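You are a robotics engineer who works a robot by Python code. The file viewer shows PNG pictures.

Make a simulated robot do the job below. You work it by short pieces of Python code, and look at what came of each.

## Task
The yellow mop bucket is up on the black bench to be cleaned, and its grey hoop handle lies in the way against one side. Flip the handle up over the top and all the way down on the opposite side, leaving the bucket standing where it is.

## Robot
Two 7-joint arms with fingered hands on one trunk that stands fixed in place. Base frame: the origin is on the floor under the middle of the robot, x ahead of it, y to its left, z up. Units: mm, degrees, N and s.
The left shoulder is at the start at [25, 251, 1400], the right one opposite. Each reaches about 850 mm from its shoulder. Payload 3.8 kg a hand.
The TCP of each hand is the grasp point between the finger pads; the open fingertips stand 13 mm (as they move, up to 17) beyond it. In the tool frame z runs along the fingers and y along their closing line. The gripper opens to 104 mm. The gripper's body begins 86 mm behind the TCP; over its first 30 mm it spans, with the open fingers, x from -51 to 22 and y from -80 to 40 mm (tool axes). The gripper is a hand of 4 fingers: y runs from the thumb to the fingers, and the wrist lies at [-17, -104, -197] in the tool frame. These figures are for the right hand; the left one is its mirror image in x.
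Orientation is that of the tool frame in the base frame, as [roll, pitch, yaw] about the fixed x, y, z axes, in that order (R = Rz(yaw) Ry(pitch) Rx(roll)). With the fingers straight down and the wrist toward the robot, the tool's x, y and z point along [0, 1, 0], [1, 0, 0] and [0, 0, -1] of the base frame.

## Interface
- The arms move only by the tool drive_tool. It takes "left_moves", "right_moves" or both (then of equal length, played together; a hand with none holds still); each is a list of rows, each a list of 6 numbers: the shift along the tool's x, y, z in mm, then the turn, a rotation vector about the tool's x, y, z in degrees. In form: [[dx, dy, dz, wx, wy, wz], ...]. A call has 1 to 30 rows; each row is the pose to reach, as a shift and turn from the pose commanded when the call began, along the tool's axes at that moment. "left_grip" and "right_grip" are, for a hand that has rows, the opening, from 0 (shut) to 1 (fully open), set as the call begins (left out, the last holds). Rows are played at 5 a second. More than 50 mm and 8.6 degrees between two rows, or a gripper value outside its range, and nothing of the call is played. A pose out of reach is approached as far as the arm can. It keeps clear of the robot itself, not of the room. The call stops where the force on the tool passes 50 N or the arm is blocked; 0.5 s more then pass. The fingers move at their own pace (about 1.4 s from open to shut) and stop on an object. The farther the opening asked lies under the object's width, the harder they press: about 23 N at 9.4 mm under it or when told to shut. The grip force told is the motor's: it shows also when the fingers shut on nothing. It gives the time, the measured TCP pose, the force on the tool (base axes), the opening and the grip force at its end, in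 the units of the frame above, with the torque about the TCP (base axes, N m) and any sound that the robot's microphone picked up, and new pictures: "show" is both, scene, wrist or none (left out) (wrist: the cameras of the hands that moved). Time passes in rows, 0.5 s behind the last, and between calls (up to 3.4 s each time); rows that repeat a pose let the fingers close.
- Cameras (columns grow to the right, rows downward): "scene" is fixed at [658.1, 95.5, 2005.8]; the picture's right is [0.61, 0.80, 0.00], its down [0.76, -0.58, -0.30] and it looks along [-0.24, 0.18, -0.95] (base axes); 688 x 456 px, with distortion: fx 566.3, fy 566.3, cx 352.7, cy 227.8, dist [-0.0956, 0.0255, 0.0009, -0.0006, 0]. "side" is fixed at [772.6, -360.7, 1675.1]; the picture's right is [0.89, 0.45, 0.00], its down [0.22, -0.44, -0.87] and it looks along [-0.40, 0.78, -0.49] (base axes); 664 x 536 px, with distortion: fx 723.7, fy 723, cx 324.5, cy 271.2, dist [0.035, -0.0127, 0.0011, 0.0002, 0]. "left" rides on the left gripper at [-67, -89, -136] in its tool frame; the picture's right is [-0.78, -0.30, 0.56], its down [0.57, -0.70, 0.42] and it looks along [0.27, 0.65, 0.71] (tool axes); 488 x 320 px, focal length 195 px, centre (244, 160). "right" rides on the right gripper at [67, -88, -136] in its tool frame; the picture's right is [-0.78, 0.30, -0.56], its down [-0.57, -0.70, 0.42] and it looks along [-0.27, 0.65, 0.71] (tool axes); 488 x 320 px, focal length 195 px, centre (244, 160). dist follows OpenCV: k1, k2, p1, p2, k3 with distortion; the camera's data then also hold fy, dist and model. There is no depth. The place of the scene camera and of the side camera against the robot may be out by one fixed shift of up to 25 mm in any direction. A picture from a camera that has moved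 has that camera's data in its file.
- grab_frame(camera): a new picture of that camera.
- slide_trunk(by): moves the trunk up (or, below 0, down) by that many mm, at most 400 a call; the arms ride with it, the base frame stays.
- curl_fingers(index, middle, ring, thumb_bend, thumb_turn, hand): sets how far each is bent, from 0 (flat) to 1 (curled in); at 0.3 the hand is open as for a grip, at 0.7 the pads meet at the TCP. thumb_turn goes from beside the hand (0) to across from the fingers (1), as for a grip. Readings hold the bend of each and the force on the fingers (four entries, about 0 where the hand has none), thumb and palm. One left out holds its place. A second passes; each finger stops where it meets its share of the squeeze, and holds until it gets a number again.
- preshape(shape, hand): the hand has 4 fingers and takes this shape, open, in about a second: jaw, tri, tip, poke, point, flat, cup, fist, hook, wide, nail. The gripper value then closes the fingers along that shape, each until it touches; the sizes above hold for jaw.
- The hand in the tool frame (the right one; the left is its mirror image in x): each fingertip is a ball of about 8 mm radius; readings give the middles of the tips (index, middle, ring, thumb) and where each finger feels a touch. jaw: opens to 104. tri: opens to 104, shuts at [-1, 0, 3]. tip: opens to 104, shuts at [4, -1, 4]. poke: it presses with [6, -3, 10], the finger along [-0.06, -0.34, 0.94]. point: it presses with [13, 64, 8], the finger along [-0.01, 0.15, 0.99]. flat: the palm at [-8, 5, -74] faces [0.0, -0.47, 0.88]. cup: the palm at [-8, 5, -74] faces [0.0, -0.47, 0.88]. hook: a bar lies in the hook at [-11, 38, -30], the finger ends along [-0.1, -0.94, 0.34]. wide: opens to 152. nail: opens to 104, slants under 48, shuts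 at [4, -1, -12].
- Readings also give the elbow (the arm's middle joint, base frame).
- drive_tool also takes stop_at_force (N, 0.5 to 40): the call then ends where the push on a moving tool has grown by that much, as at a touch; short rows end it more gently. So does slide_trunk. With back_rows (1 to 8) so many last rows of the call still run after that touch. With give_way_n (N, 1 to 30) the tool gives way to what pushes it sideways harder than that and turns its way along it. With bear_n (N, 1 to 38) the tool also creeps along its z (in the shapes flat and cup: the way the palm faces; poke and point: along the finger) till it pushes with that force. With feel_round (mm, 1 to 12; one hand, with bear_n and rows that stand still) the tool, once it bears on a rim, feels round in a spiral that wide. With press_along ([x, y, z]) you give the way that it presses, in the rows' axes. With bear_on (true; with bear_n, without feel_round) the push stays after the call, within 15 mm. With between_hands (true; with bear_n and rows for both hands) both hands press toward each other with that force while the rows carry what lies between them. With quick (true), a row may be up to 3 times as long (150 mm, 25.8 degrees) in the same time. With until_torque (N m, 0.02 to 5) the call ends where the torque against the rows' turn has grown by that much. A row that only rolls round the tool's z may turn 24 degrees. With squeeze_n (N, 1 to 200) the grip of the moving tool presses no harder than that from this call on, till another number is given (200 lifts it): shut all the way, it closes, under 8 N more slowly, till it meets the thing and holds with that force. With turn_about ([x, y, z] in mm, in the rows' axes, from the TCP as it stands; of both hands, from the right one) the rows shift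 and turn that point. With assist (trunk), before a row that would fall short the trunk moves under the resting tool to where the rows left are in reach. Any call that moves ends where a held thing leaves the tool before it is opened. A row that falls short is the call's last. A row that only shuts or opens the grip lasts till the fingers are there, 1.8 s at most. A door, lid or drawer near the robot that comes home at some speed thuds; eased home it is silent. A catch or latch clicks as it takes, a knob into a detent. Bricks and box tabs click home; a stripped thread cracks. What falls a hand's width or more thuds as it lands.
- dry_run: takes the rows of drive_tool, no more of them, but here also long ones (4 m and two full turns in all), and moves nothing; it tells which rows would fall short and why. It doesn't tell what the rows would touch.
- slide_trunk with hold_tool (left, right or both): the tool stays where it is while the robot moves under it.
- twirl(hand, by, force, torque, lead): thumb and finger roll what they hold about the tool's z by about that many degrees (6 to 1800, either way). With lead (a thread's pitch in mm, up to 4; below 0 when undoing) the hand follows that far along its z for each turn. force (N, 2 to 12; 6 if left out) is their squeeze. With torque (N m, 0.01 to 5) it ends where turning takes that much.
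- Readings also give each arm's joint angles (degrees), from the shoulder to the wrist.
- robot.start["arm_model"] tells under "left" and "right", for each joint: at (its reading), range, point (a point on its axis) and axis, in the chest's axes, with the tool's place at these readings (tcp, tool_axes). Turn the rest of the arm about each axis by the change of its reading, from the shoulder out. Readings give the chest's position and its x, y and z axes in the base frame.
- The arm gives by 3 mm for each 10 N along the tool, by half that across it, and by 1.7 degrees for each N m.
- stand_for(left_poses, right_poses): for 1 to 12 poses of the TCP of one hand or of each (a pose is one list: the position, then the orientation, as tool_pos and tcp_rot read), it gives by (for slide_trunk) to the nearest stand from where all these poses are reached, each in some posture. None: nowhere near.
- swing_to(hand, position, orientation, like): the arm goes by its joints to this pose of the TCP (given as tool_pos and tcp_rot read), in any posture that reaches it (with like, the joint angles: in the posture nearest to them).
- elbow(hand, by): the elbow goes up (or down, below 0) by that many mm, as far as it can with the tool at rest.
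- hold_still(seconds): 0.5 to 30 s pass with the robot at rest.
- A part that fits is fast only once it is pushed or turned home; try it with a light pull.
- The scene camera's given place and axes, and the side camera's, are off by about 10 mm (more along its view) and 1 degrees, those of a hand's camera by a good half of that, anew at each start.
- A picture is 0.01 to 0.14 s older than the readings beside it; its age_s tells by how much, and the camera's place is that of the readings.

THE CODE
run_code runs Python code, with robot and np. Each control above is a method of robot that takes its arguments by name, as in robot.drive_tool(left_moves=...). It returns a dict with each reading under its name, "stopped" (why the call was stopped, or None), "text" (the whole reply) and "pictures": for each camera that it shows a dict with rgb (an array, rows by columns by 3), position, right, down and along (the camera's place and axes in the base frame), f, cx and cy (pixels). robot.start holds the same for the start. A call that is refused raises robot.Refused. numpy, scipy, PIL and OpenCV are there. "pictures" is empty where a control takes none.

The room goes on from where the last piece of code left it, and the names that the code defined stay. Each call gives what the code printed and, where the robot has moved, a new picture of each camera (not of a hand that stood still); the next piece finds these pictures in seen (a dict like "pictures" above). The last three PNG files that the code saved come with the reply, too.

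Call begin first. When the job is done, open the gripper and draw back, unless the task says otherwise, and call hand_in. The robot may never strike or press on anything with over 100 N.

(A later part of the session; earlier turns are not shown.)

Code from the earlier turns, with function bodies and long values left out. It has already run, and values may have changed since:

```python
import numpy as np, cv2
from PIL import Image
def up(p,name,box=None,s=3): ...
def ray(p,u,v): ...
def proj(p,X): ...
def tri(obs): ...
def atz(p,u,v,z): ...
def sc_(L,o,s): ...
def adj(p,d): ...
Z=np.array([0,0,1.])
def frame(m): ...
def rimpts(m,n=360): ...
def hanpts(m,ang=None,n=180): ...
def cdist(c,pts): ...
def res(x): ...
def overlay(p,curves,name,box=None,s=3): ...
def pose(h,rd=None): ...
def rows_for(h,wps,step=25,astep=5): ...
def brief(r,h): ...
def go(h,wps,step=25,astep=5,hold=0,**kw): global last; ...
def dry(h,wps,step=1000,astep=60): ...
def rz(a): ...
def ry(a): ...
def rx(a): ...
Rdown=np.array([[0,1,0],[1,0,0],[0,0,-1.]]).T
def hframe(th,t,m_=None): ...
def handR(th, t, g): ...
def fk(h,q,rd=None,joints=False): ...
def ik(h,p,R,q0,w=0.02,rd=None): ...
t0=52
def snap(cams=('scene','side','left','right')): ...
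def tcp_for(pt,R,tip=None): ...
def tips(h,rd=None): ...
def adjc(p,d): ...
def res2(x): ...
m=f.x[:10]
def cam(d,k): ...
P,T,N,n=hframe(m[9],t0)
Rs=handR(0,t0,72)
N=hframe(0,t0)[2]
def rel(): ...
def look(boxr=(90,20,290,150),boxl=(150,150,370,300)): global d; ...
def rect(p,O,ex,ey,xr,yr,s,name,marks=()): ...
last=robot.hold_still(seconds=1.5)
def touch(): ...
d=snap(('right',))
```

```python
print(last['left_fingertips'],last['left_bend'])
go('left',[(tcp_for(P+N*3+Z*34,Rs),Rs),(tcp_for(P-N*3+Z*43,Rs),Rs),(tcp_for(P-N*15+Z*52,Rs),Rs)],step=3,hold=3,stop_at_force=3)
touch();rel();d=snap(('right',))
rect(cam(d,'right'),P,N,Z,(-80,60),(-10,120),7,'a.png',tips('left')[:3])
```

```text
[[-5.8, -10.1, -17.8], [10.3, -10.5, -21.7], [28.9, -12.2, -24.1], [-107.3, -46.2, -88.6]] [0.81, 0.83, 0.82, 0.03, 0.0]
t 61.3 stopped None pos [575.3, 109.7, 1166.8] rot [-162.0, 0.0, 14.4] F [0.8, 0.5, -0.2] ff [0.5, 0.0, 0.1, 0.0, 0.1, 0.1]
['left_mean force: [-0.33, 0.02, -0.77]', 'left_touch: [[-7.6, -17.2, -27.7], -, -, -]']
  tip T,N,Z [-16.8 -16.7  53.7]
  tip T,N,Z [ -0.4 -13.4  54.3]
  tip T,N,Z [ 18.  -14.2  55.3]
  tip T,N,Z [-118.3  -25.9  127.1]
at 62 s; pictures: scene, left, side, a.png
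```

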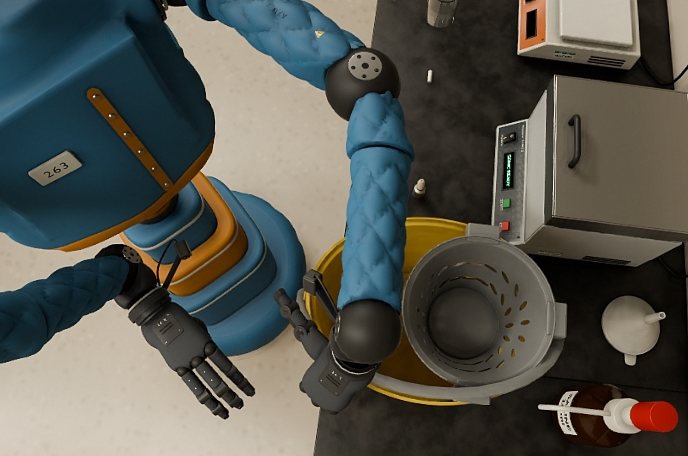

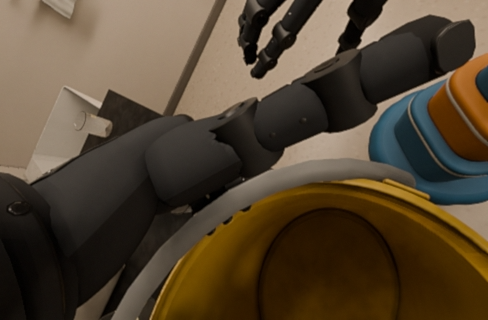

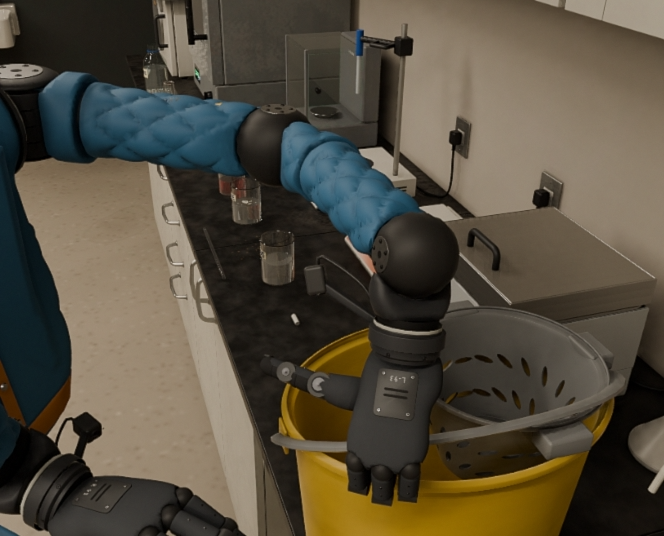

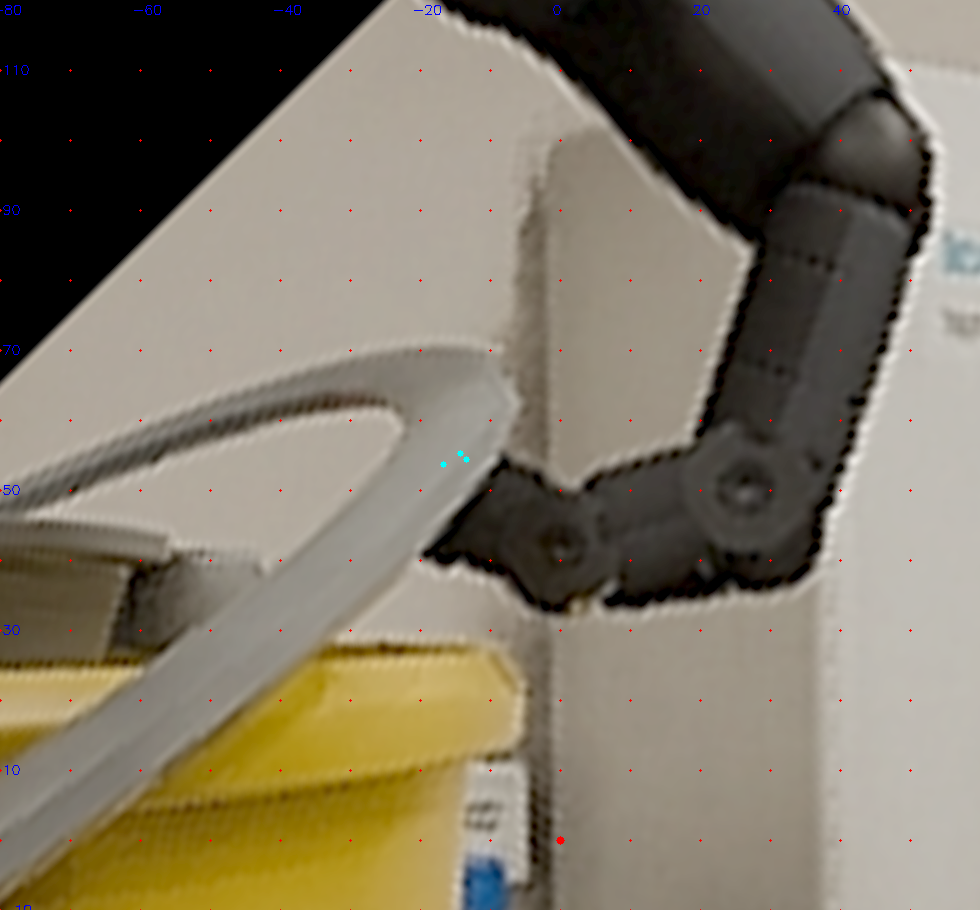

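```python
def hp(th,g,h,t=None):
    t=t or t0;R=handR(th,t,g);return hframe(th,t)[0]-R@np.array(h,float),R
for ge in (-30,-45):
    wp=[hp(th,g,(10,0,-35)) for th,g in [(40,40),(55,30),(75,15),(90,0),(105,-5),(120,-10),(135,-15),(150,ge*0.7),(165,ge*.85),(182,ge)]]
    dry('left',wp)
go('left',[hp(38,41,(10,-6,-35)),hp(46,37,(10,3,-38)),hp(55,31,(10,7,-42))],step=4,astep=1.5,hold=3,stop_at_force=3)
touch();print(last['left_fingertips'],last['left_joint angles'])
```

```text
every row is in reach
left fingertips at the last pose, as now bent (base frame): [[435.0, 250.0, 1121.0], [436.0, 267.0, 1122.0], [440.0, 285.0, 1120.0], [331.0, 175.0, 1124.0]]
every row is in reach
left fingertips at the last pose, as now bent (base frame): [[431.0, 251.0, 1119.0], [432.0, 268.0, 1121.0], [435.0, 286.0, 1120.0], [330.0, 176.0, 1142.0]]
t 67.5 stopped None pos [555.2, 153.9, 1191.3] rot [-172.0, -24.0, 25.5] F [1.2, -1.4, -0.1] ff [0.6, 0.0, 0.0, 0.1, 0.0, 0.0]
['left_mean force: [0.13, -0.26, -0.06]', 'left_touch: [[-10.9, 15.8, -46.5], -, -, -]']
[[-5.4, -14.8, -23.5], [11.4, -12.2, -21.9], [28.9, -12.2, -24.1], [-107.3, -46.2, -88.6]] [90.1, 40.7, -91.7, 102.3, 66.0, -58.0, -2.1]
at 68 s; pictures: scene, left, side
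```

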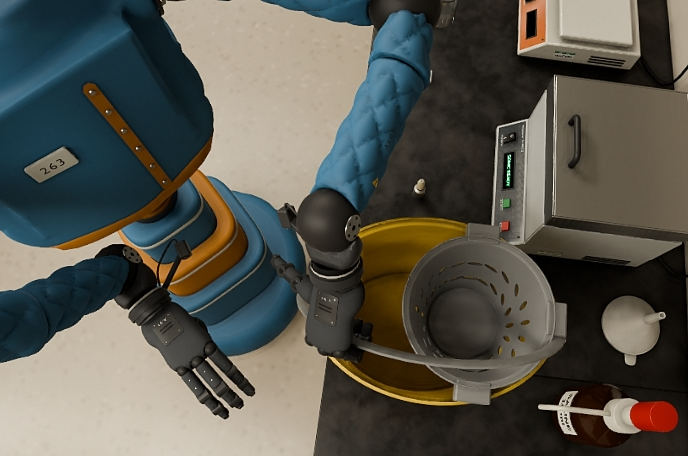

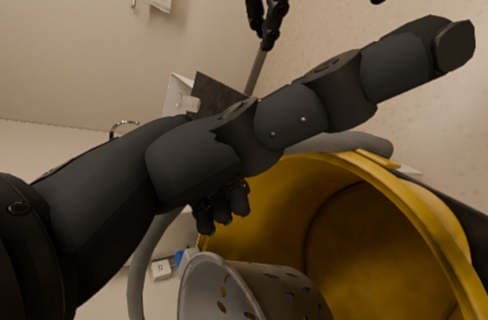

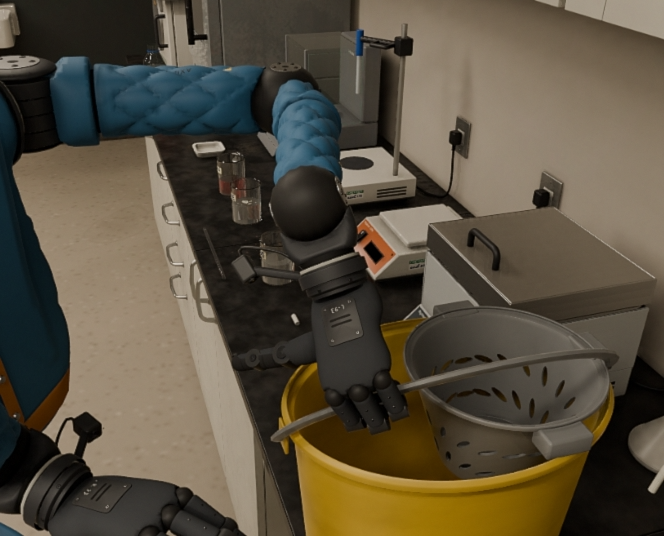

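```python
p,R=pose('left');u,v=frame(m);C=np.array([m[0],m[1],0])
for q in [(-107,-46,-89),(-96,-58,-55),(-72,-73,-31),(-40,-76,-11),(-2,-76,-6),(0,-30,3)]:
    w=p+R@np.array(q,float);print(q,np.round([(w-C)@u,(w-C)@v,w[2]]),round(np.linalg.norm(rimpts(m)-w,axis=1).min()),round(np.linalg.norm(hanpts(m,54)-w,axis=1).min()))
Rr2=rz(0)@ry(-30)@Rdown
go('right',[(np.array([440,-110,1180.]),Rr2)],step=20,astep=4)
ims=[]
robot.curl_fingers(index=0.15,middle=0.15,ring=0.15,hand='right')
for tb in (0.3,0.6,0.7,0.8,0.9,1.0):
    robot.curl_fingers(thumb_bend=tb,thumb_turn=1.0,hand='right')
    last=robot.hold_still(seconds=1.2);print(tb,last['right_fingertips'],last['right_bend'])
    g=robot.grab_frame(camera='left')['pictures']['left'];g2=robot.grab_frame(camera='right')['pictures']['right']
    ims.append(cv2.resize((255*(g2['rgb'][90:300,190:360]/255.)**.6).astype(np.uint8),None,fx=2.4,fy=2.4,interpolation=cv2.INTER_CUBIC))
Image.fromarray(np.vstack([np.hstack(ims[:3]),np.hstack(ims[3:])])).save('a.png')
```

```text
(-107, -46, -89) [-229.  -21. 1234.] 87 84
(-96, -58, -55) [-201.  -29. 1209.] 53 64
(-72, -73, -31) [-166.  -37. 1199.] 41 69
(-40, -76, -11) [-129.  -30. 1195.] 58 82
(-2, -76, -6) [ -94.  -19. 1206.] 94 93
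(0, -30, 3) [-101.   25. 1192.] 80 61
t 69.2 stopped None pos [440.6, -112.7, 1180.7] rot [150.1, 0.1, 89.8] F [0.4, -0.1, 0.0] ff [0.1, 0.0, 0.0, 0.0, 0.0, 0.0]
0.3 [[13.6, 78.7, -7.1], [-10.8, 85.4, -3.6], [-36.9, 80.6, -8.5], [0.4, -59.8, 0.7]] [0.15, 0.15, 0.15, 0.35, 0.98]
0.6 [[13.6, 78.7, -7.1], [-10.8, 85.4, -3.6], [-36.9, 80.6, -8.5], [-3.3, -42.0, 5.2]] [0.15, 0.15, 0.15, 0.35, 1.0]
0.7 [[13.6, 78.7, -7.1], [-10.8, 85.4, -3.6], [-36.9, 80.6, -8.5], [-2.8, -22.6, 5.6]] [0.15, 0.15, 0.15, 0.35, 1.0]
0.8 [[13.6, 78.7, -7.1], [-10.8, 85.4, -3.6], [-36.9, 80.6, -8.5], [0.0, -10.2, 5.3]] [0.15, 0.15, 0.15, 0.82, 1.0]
0.9 [[13.6, 78.7, -7.1], [-10.8, 85.4, -3.6], [-36.9, 80.6, -8.5], [7.1, 19.4, -12.8]] [0.15, 0.15, 0.15, 1.0, 1.0]
1.0 [[13.6, 78.7, -7.1], [-10.8, 85.4, -3.6], [-36.9, 80.6, -8.5], [7.8, 24.0, -15.3]] [0.15, 0.15, 0.15, 1.0, 1.0]
at 86 s; pictures: scene, right, side, a.png
```

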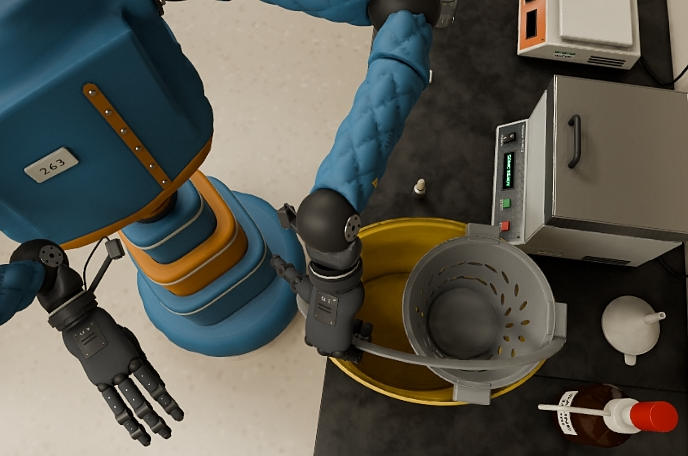

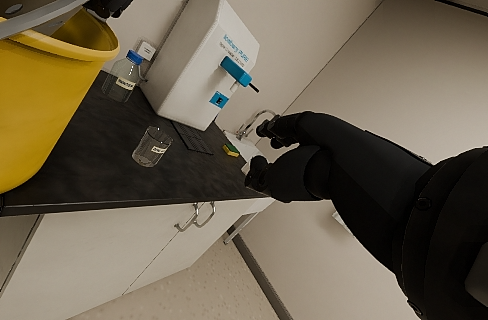

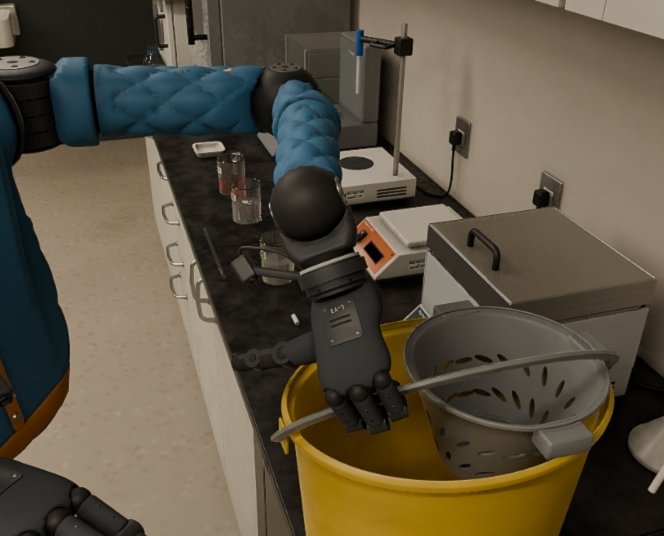

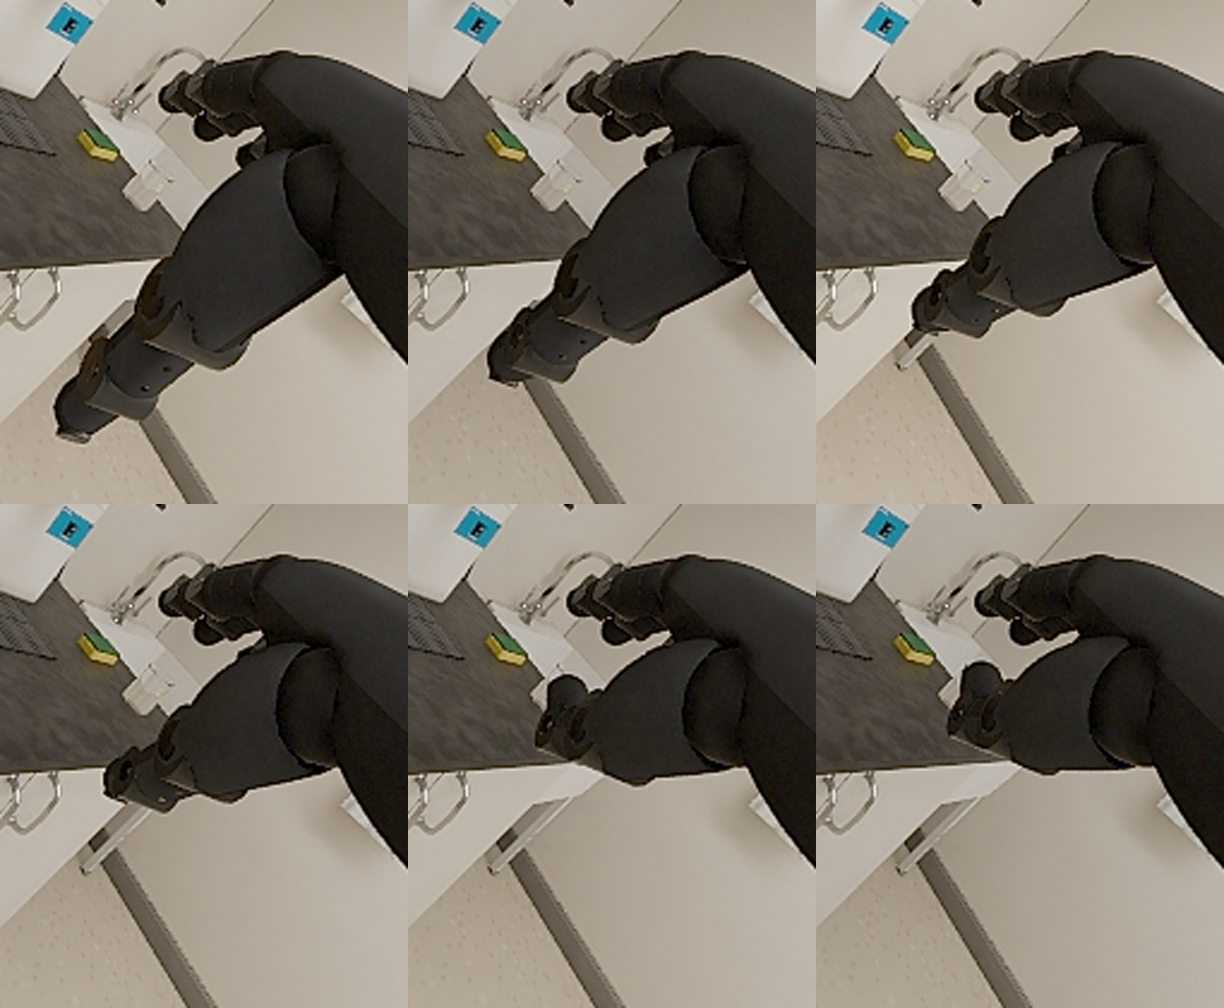

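```python
robot.curl_fingers(index=0.3,middle=0.3,ring=0.3,thumb_bend=0.3,hand='right')
robot.curl_fingers(thumb_bend=0.05,thumb_turn=1.0,hand='left')
last=robot.hold_still(seconds=2.0);print(last['left_fingertips'],last['left_finger forces']);touch()
robot.curl_fingers(index=0.74,middle=0.73,ring=0.73,hand='left')
last=robot.hold_still(seconds=1.5);print(last['left_fingertips'],last['left_finger forces']);touch()
robot.curl_fingers(thumb_bend=0.66,hand='left')
last=robot.hold_still(seconds=2.0);print(last['left_fingertips'],last['left_finger forces'],last['left_bend']);touch()
```

```text
[[-6.1, -16.2, -24.0], [11.4, -12.2, -21.9], [28.9, -12.2, -24.1], [-18.9, -74.0, -4.9]] [0.6, 0.0, 0.0, 0.1, 0.0, 0.1]
['left_mean force: [0.53, -0.16, -0.31]', 'left_touch: [[-10.3, 14.7, -45.6], -, -, -]']
[[-6.6, 2.3, -0.1], [10.8, 1.8, -0.6], [30.1, 1.3, -4.9], [-2.6, -77.4, -6.3]] [0.1, 0.0, 0.0, 0.1, 0.1, 0.0]
['left_mean force: [0.41, -0.51, 0.18]']
[[-6.7, 1.1, -0.4], [10.8, 1.8, -0.6], [30.1, 1.3, -4.9], [0.5, -14.0, 2.8]] [0.3, 0.0, 0.0, 0.1, 0.1, 0.1] [0.73, 0.73, 0.73, 0.66, 1.0]
['left_mean force: [0.03, -0.27, 0.12]']
at 97 s; pictures: scene, right, left, side
```

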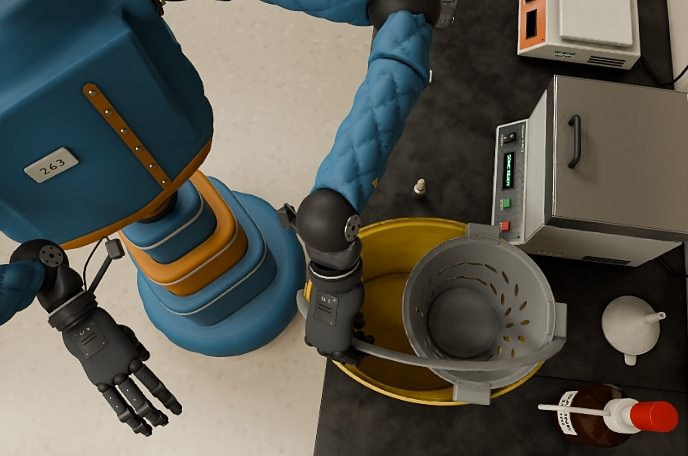

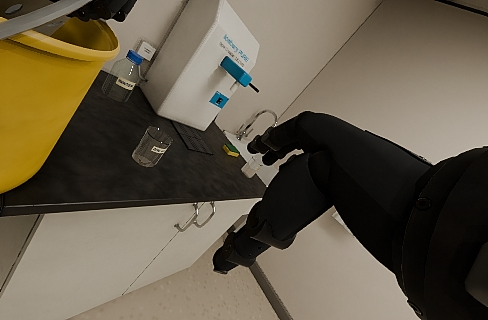

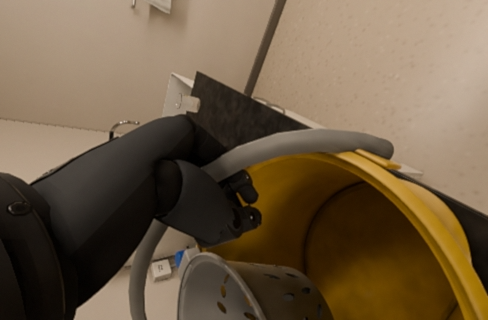

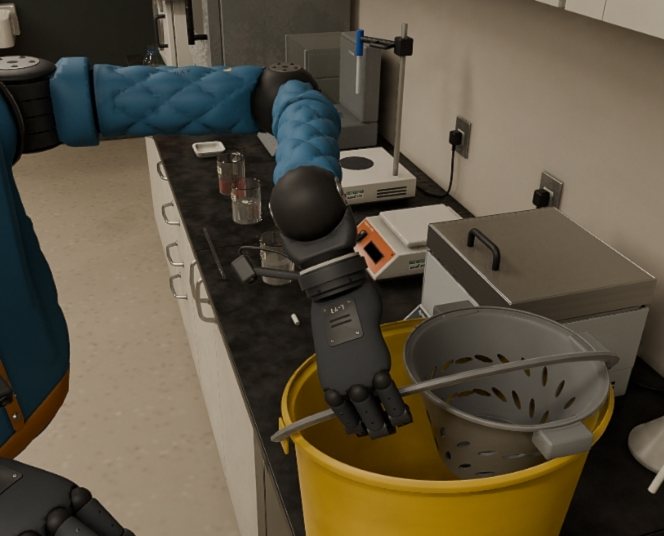

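```python
go('left',[hp(62,26,(9,8,-37)),hp(70,19,(8,8,-33)),hp(78,12,(7,8,-30)),hp(86,5,(6,7,-28))],step=4,astep=1.5,hold=2,stop_at_force=3)
touch()
if last['stopped'] is None:
    go('left',[hp(th,g,(5,y,-28)) for th,g,y in [(92,1,4),(98,-2,0),(104,-5,-4),(110,-7,-6)]],step=3,astep=1.5,hold=3,stop_at_force=3)
    touch();print(last['left_fingertips'],last['left_joint angles'],last['left_elbow'])
```

```text
t 101.1 stopped None pos [514.8, 190.1, 1229.6] rot [179.3, -29.6, 41.7] F [0.0, 0.7, -0.6] ff [0.1, 0.1, 0.1, 0.0, 0.0, 0.0]
['left_mean force: [-0.3, 0.11, 0.1]']
t 104.6 stopped None pos [498.3, 211.3, 1223.5] rot [164.1, -27.9, 55.1] F [-0.1, 0.4, -0.8] ff [0.0, 0.0, 0.0, 0.0, 0.3, 0.0]
['left_mean force: [-0.43, 0.62, -0.14]', 'left_touch: [-, -, -, [-0.3, -13.8, -25.7]]']
[[-7.0, -0.4, -0.5], [10.8, 1.8, -0.6], [30.1, 1.3, -4.9], [-0.4, -14.4, 3.4]] [82.0, 61.1, -86.5, 131.2, 31.6, -60.5, 35.9] [205.1, 519.6, 1377.1]
at 105 s; pictures: scene, left, side
```

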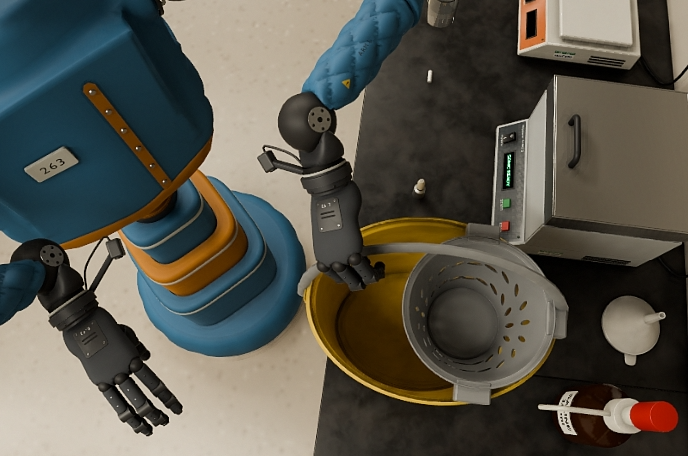

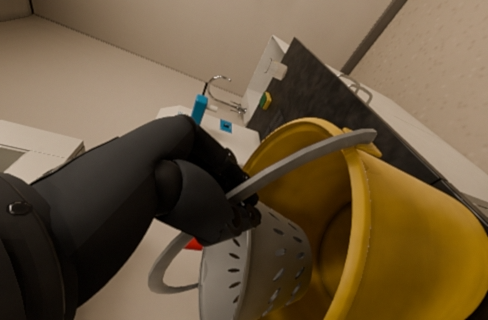

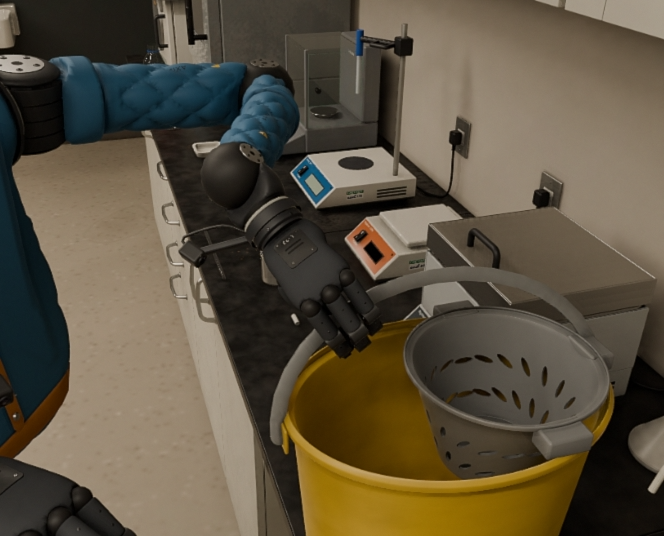

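```python
Pe,Te,Ne,ne=hframe(181.8,t0);Te=hframe(180,t0)[1];Ne=hframe(180,t0)[2];print(Pe,Te,Ne)
camR=np.array([[-0.78,0.30,-0.56],[-0.57,-0.70,0.42],[-0.27,0.65,0.71]])
cpos=Pe-Te*270+Z*25
q0=np.array(last['right_joint angles']);print(q0,cpos)
body=np.array([[12,60,3],[-35,60,0],[0,-60,1],[0,30,-80],[-17,-104,-197],[67,-88,-136]],float)
cands=[]
for yaw in (-20,0,20,40):
  for pitch in (-40,-60,-80):
    for roll in (-90,-60,-30,0,30):
        R=rz(yaw)@ry(pitch)@Rdown@rz(roll)
        c=camR@(R.T@(Pe-cpos));
        if c[2]<=0: continue
        px=244+195*c[0]/c[2];py=160+195*c[1]/c[2]
        if not(60<px<260 and 50<py<260) : continue
        p=cpos-R@np.array([67,-88,-136.]);B=p+body@R.T
        clr=min(np.linalg.norm(rimpts(m)[:,:2]-b[:2],axis=1).min() for b in B)
        q,e=ik('right',p,R,q0)
        print(yaw,pitch,roll,'px',round(px),round(py),'tcp',np.round(p),'clr',round(clr),'wrist',np.round(B[4]),np.round(q),round(e,1))
```

```text
[ 430.54  266.68 1138.31] [0.28 0.96 0.  ] [-0.96  0.28  0.  ]
[ 114.6   17.  -139.   138.4 -160.8   92.2  -39.5] [ 354.73    7.54 1163.31]
20 -40 -60 px 237 56 tcp [ 496.  104. 1125.] clr 28 wrist [ 384.  -41. 1252.] [  72.   19.  -95.  100. -164.   32. -155.] 0.2
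20 -60 -60 px 190 58 tcp [ 499.  105. 1184.] clr 35 wrist [ 355.  -52. 1250.] [  65.   23.  -83.  105. -164.   30. -172.] 28.8
20 -80 -90 px 227 97 tcp [ 461.  140. 1206.] clr 6 wrist [ 317.  -23. 1257.] [  95.   11. -108.  110. -164.   39. -172.] 53.1
40 -40 -60 px 257 129 tcp [ 454.  147. 1125.] clr 5 wrist [ 399.  -29. 1252.] [  85.   14. -110.   95. -163.    9. -150.] 0.1
40 -40 -30 px 188 72 tcp [ 495.  107. 1130.] clr 33 wrist [ 393.  -66. 1228.] [  58.   22.  -82.   99. -164.   23. -153.] 0.1
40 -60 -90 px 244 185 tcp [ 414.  172. 1153.] clr 17 wrist [ 357.  -12. 1267.] [  93.    9. -115.  102. -164.   10. -172.] 13.9
40 -60 -60 px 199 135 tcp [ 457.  149. 1184.] clr 6 wrist [ 375.  -48. 1250.] [  71.   21.  -92.  101. -164.   10. -172.] 11.9
40 -60 -30 px 126 100 tcp [ 496.  108. 1190.] clr 20 wrist [ 377.  -79. 1218.] [  44.   22.  -65.  101. -164.   11. -172.] 10.5
40 -80 -90 px 192 159 tcp [ 410.  169. 1206.] clr 23 wrist [ 330.  -34. 1257.] [  99.   11. -111.  109. -164.   17. -172.] 58.4
40 -80 -60 px 132 129 tcp [ 443.  138. 1240.] clr 13 wrist [ 353.  -67. 1238.] [  74.   25.  -89.  106. -164.    4. -172.] 53.8
at 105 s; pictures: none, as the robot has not moved
```

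```python
def thumb_clear(p,R,tip=(0,-14.4,3.4)):
    sp=[(tip,9),((0,-21,10),3),((0,-22,-17),12),((0,-27,-45),14),((10,2,0),9),((30,1,-5),9),((-7,0,0),9)]
    rp=rimpts(m,1000);return [round(np.linalg.norm(rp-(p+R@np.array(c,float)),axis=1).min()-r-6,1) for c,r in sp]
W=[hp(th,g,(3,y,z)) for th,g,y,z in [(118,-9,-7,-26),(126,-11,-7,-22),(135,-14,-6,-17)]]
for w in W:print(thumb_clear(*w))
dry('left',W+[hp(th,g,(0,-2,z)) for th,g,z in [(145,-20,-8),(155,-28,0),(165,-36,3),(182,-42,3),(190,-42,3)]])
go('left',W,step=4,astep=1.5,hold=3,stop_at_force=3)
touch();print(last['left_joint angles'])
robot.curl_fingers(index=0.15,middle=0.1,ring=0.1,hand='left')
last=robot.hold_still(seconds=2.0);print(last['left_fingertips'],last['left_finger forces']);touch()
d=snap()
cs=[(rimpts(m),(255,0,0)),(hanpts(m,136),(0,255,0)),(tips('left'),(0,255,255))]
overlay(cam(d,'left'),cs,'a.png',(120,60,440,320),4)
overlay(cam(d,'scene'),cs,'b.png',(250,130,600,430),3.5)
overlay(cam(d,'side'),cs,'c.png',(200,220,664,536),3)
```

```text
[np.float64(57.1), np.float64(56.3), np.float64(57.2), np.float64(70.7), np.float64(76.4), np.float64(88.2), np.float64(64.1)]
[np.float64(46.5), np.float64(45.4), np.float64(47.0), np.float64(62.1), np.float64(65.9), np.float64(76.0), np.float64(55.2)]
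[np.float64(32.7), np.float64(31.1), np.float64(34.8), np.float64(52.9), np.float64(51.9), np.float64(60.4), np.float64(42.8)]
every row is in reach
left fingertips at the last pose, as now bent (base frame): [[428.0, 259.0, 1127.0], [435.0, 276.0, 1128.0], [436.0, 296.0, 1127.0], [426.0, 266.0, 1113.0]]
t 108.7 stopped None pos [466.1, 236.6, 1213.5] rot [145.0, -20.6, 66.0] F [-0.4, 0.7, -0.4] ff [0.1, 0.0, 0.8, 0.0, 1.3, 0.0]
['left_mean force: [0.1, 0.25, 0.01]', 'left_touch: [-, -, [30.0, -4.0, -7.6], [-0.1, -11.0, -18.9]]']
[64.4, 74.9, -83.0, 139.6, -2.0, -47.9, 62.2]
[[-12.6, 66.7, -0.1], [10.0, 91.8, -6.6], [37.3, 83.9, -12.0], [2.1, -12.0, 1.7]] [0.0, 0.0, 0.1, 0.0, 0.3, 0.1]
['left_mean force: [-0.24, 0.18, -0.39]', 'left_touch: [-, -, -, [2.5, -10.9, -10.8]]']
at 112 s; pictures: scene, left, side, a.png, b.png, c.png
```

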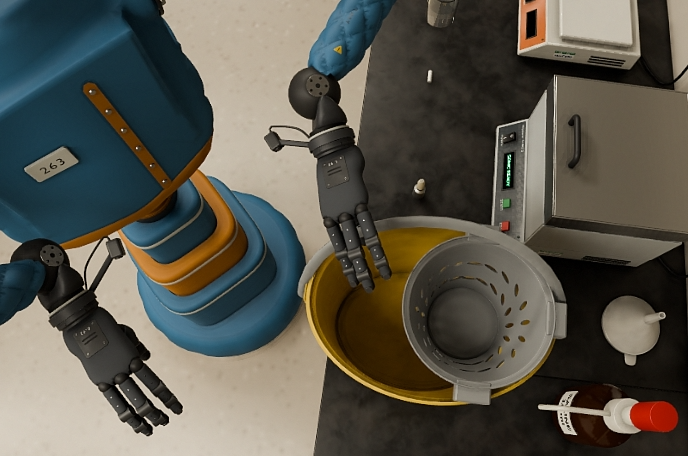

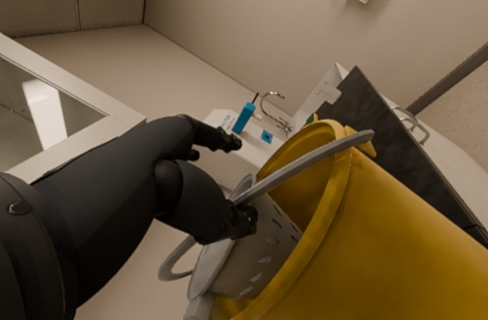

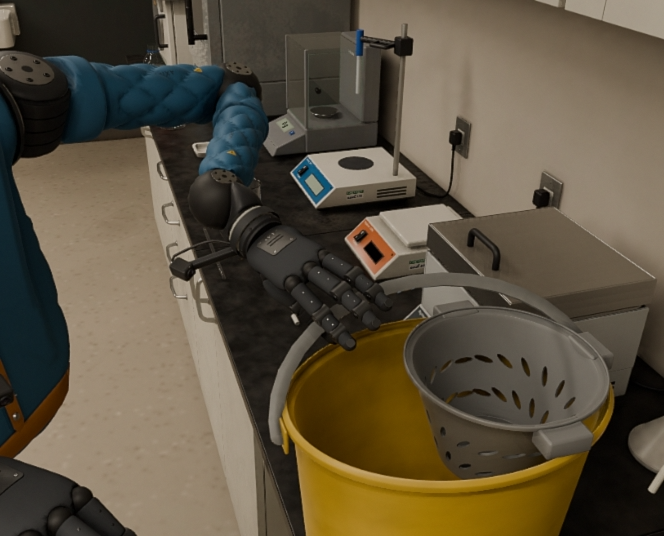

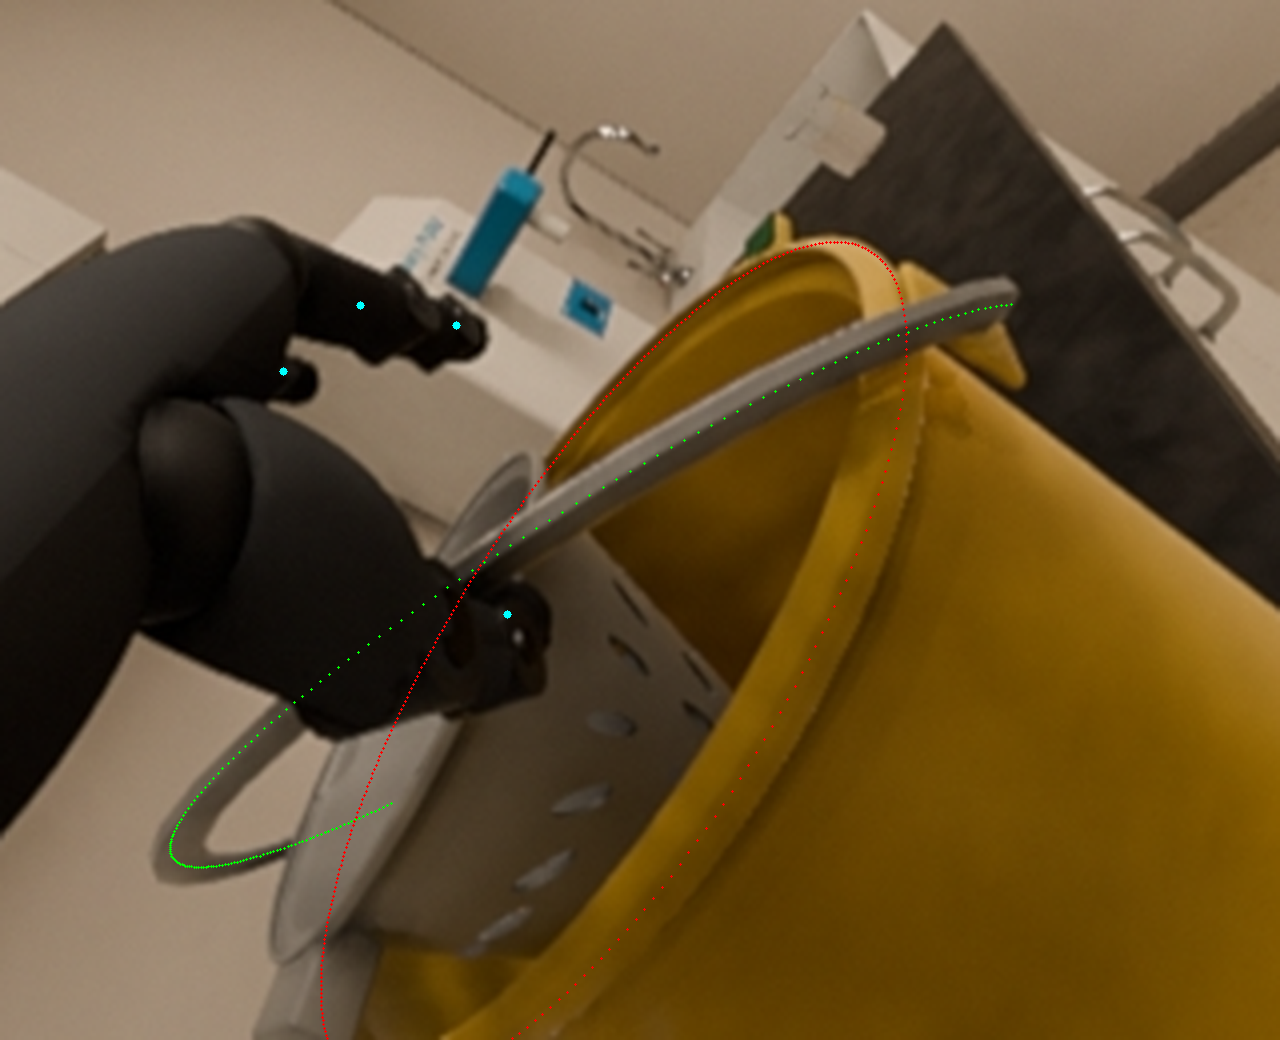

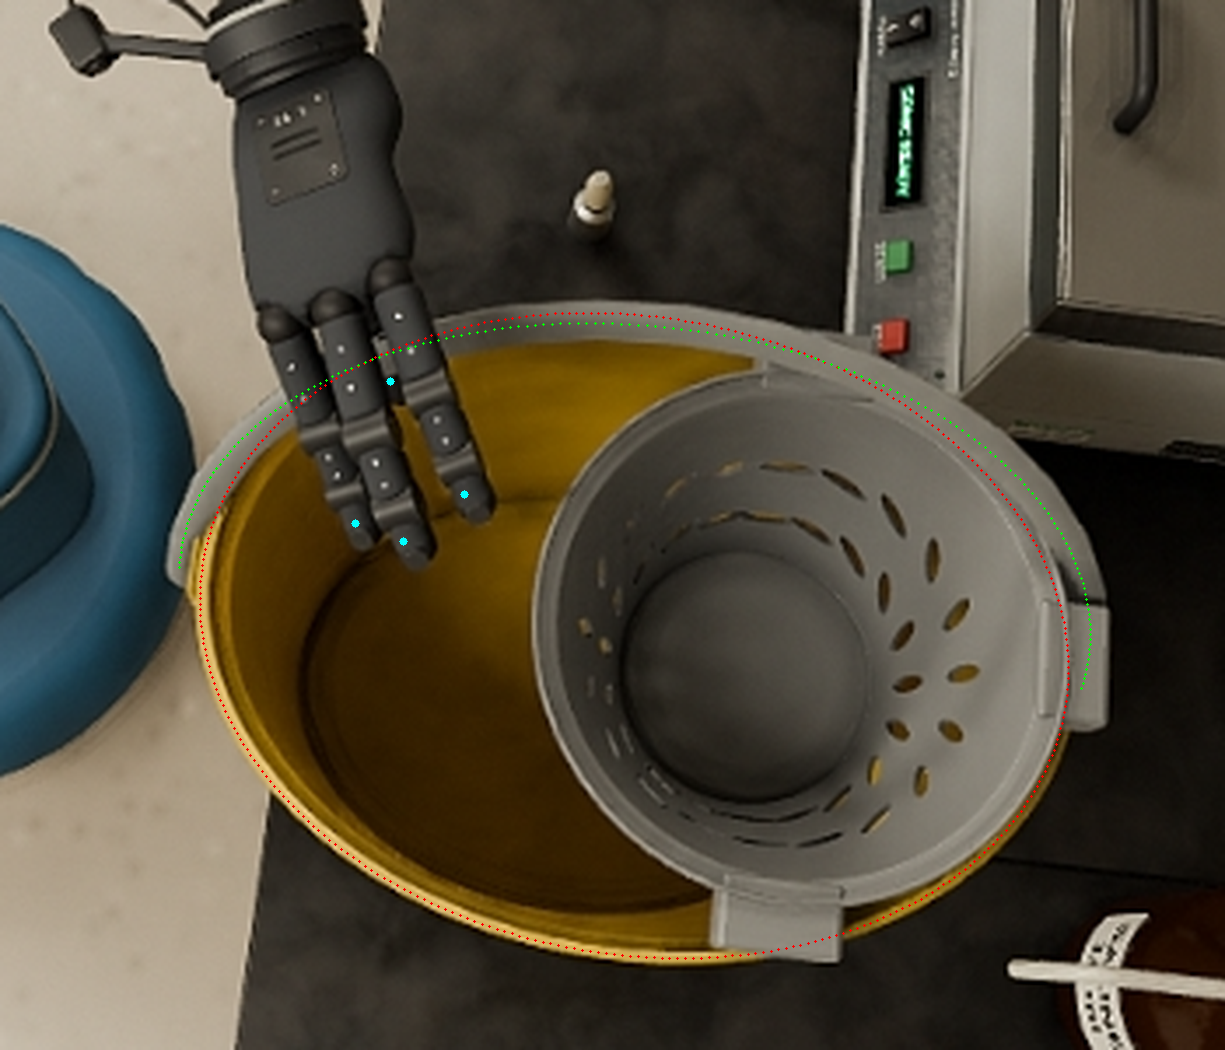

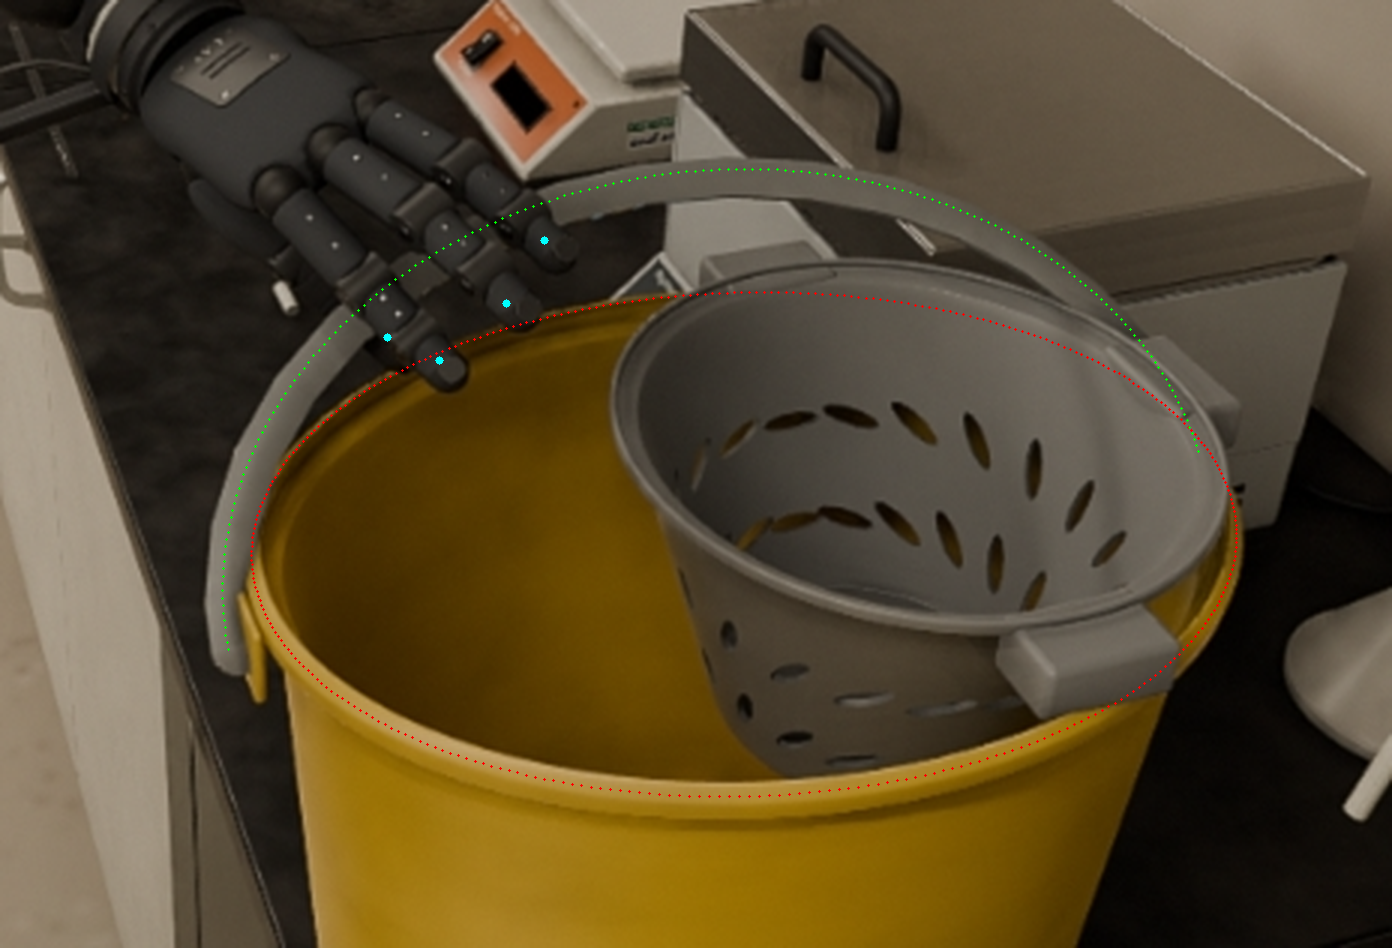

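```python
Re=handR(180,t0,-40)
def th_rel():
    q=tips('left')[3]-Pe;print('thumb T,N,Z',np.round([q@Te,q@Ne,q[2]],1),'fingers z',np.round(tips('left')[:3,2]),last['left_fingertips'][3]);return q@Te
Tt=th_rel()
def tw(nn,zz,R=None,tt=0):
    R=Re if R is None else R
    return Pe+Te*tt+Ne*nn+Z*zz-R@np.array(last['left_fingertips'][3]),R
go('left',[tw(-19,57)],step=2.5,astep=1.2,hold=3,stop_at_force=3)
touch();th_rel();print(last['left_joint angles'])
d=snap(('left',))
overlay(cam(d,'left'),[(rimpts(m),(255,0,0)),(tips('left'),(0,255,255))],'a.png',(170,130,350,290),6)
```

```text
thumb T,N,Z [-12.9 -34.6  68. ] fingers z [1245. 1271. 1281.] [2.1, -12.0, 1.7]
t 117.3 stopped None pos [455.2, 258.9, 1204.3] rot [130.0, -0.1, 73.1] F [0.9, 0.2, -0.5] ff [0.0, 0.0, 0.0, 0.0, 0.5, 0.0]
['left_mean force: [0.6, -0.37, 0.08]', 'left_touch: [-, -, -, [-1.4, 1.7, -4.7]]']
thumb T,N,Z [ -0.5 -22.2  62.8] fingers z [1270. 1279. 1276.] [0.0, -4.8, -0.8]
[45.8, 80.9, -78.9, 136.7, -43.6, -44.4, 111.4]
at 117 s; pictures: scene, left, side, a.png
```

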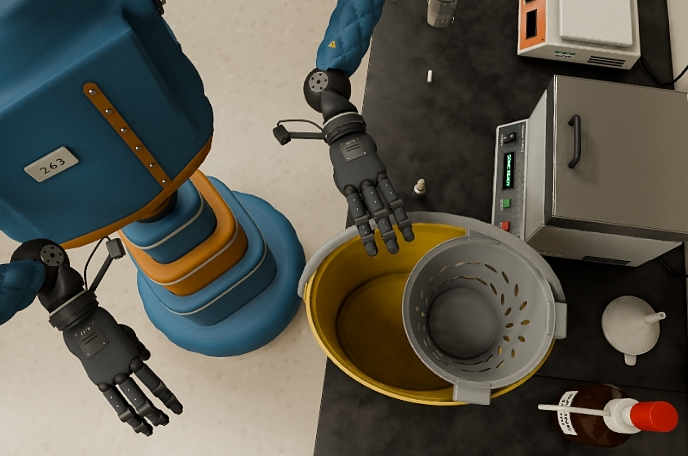

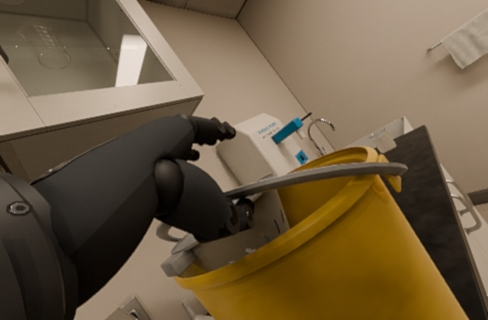

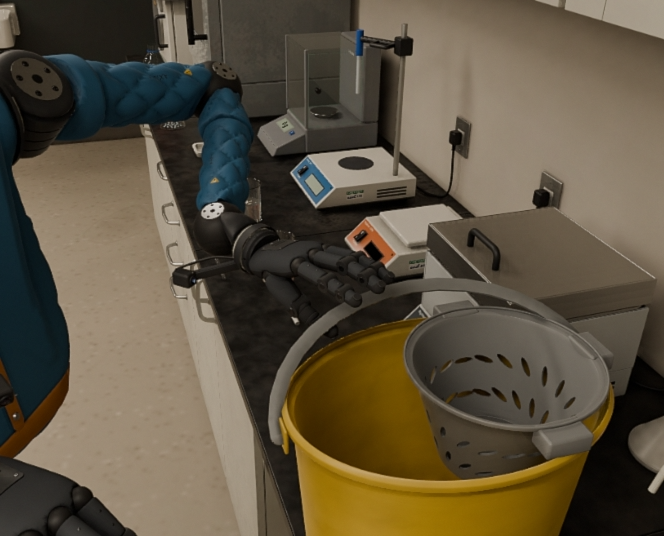

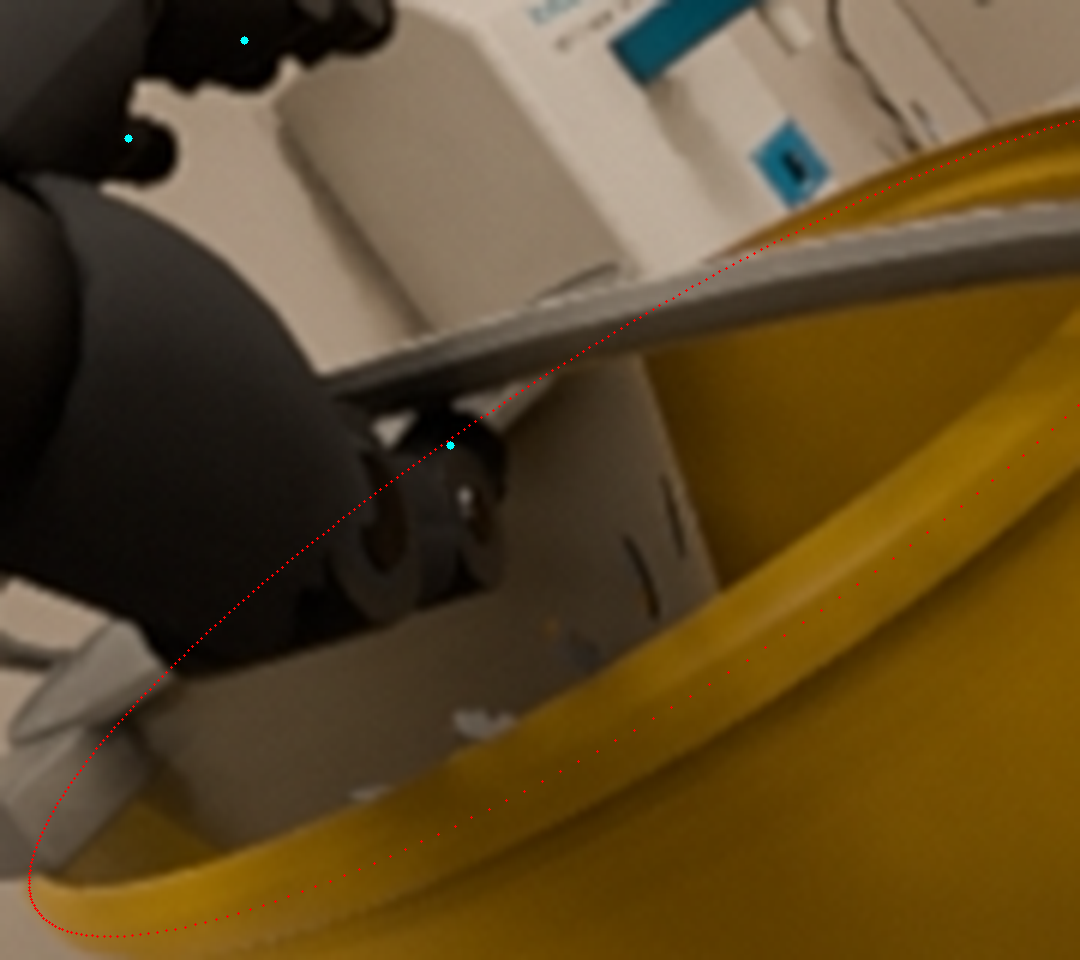

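```python
go('left',[tw(-8,51),tw(0,43),tw(4,37)],step=2,hold=3,stop_at_force=3)
touch();th_rel()
if last['stopped'] is None:
    go('left',[tw(5.5,30),tw(5.5,20)],step=2,hold=3,stop_at_force=3)
    touch();th_rel()
d=snap(('left',))
overlay(cam(d,'left'),[(rimpts(m),(255,0,0)),(tips('left'),(0,255,255))],'a.png',(170,130,350,290),6)
```

```text
t 122.6 stopped None pos [430.0, 266.1, 1177.6] rot [130.1, -0.1, 74.2] F [-0.6, 0.6, 0.0] ff [0.1, 0.0, 0.0, 0.1, 0.6, 0.0]
['left_mean force: [-0.13, 0.4, -0.38]', 'left_touch: [-, -, -, [-0.3, 3.2, -1.8]]']
thumb T,N,Z [-0.7  4.1 36.1] fingers z [1243. 1252. 1250.] [0.0, -4.8, -0.8]
t 125.2 stopped None pos [429.2, 267.2, 1163.2] rot [129.7, 0.2, 73.8] F [-0.9, 0.6, -0.6] ff [0.0, 0.0, 0.1, 0.0, 0.6, 0.0]
['left_mean force: [-0.51, 0.32, -0.42]', 'left_touch: [-, -, -, [1.3, 1.5, -2.0]]']
thumb T,N,Z [ 0.1  5.1 21.7] fingers z [1229. 1238. 1235.] [0.0, -4.8, -0.8]
at 125 s; pictures: scene, left, side, a.png
```

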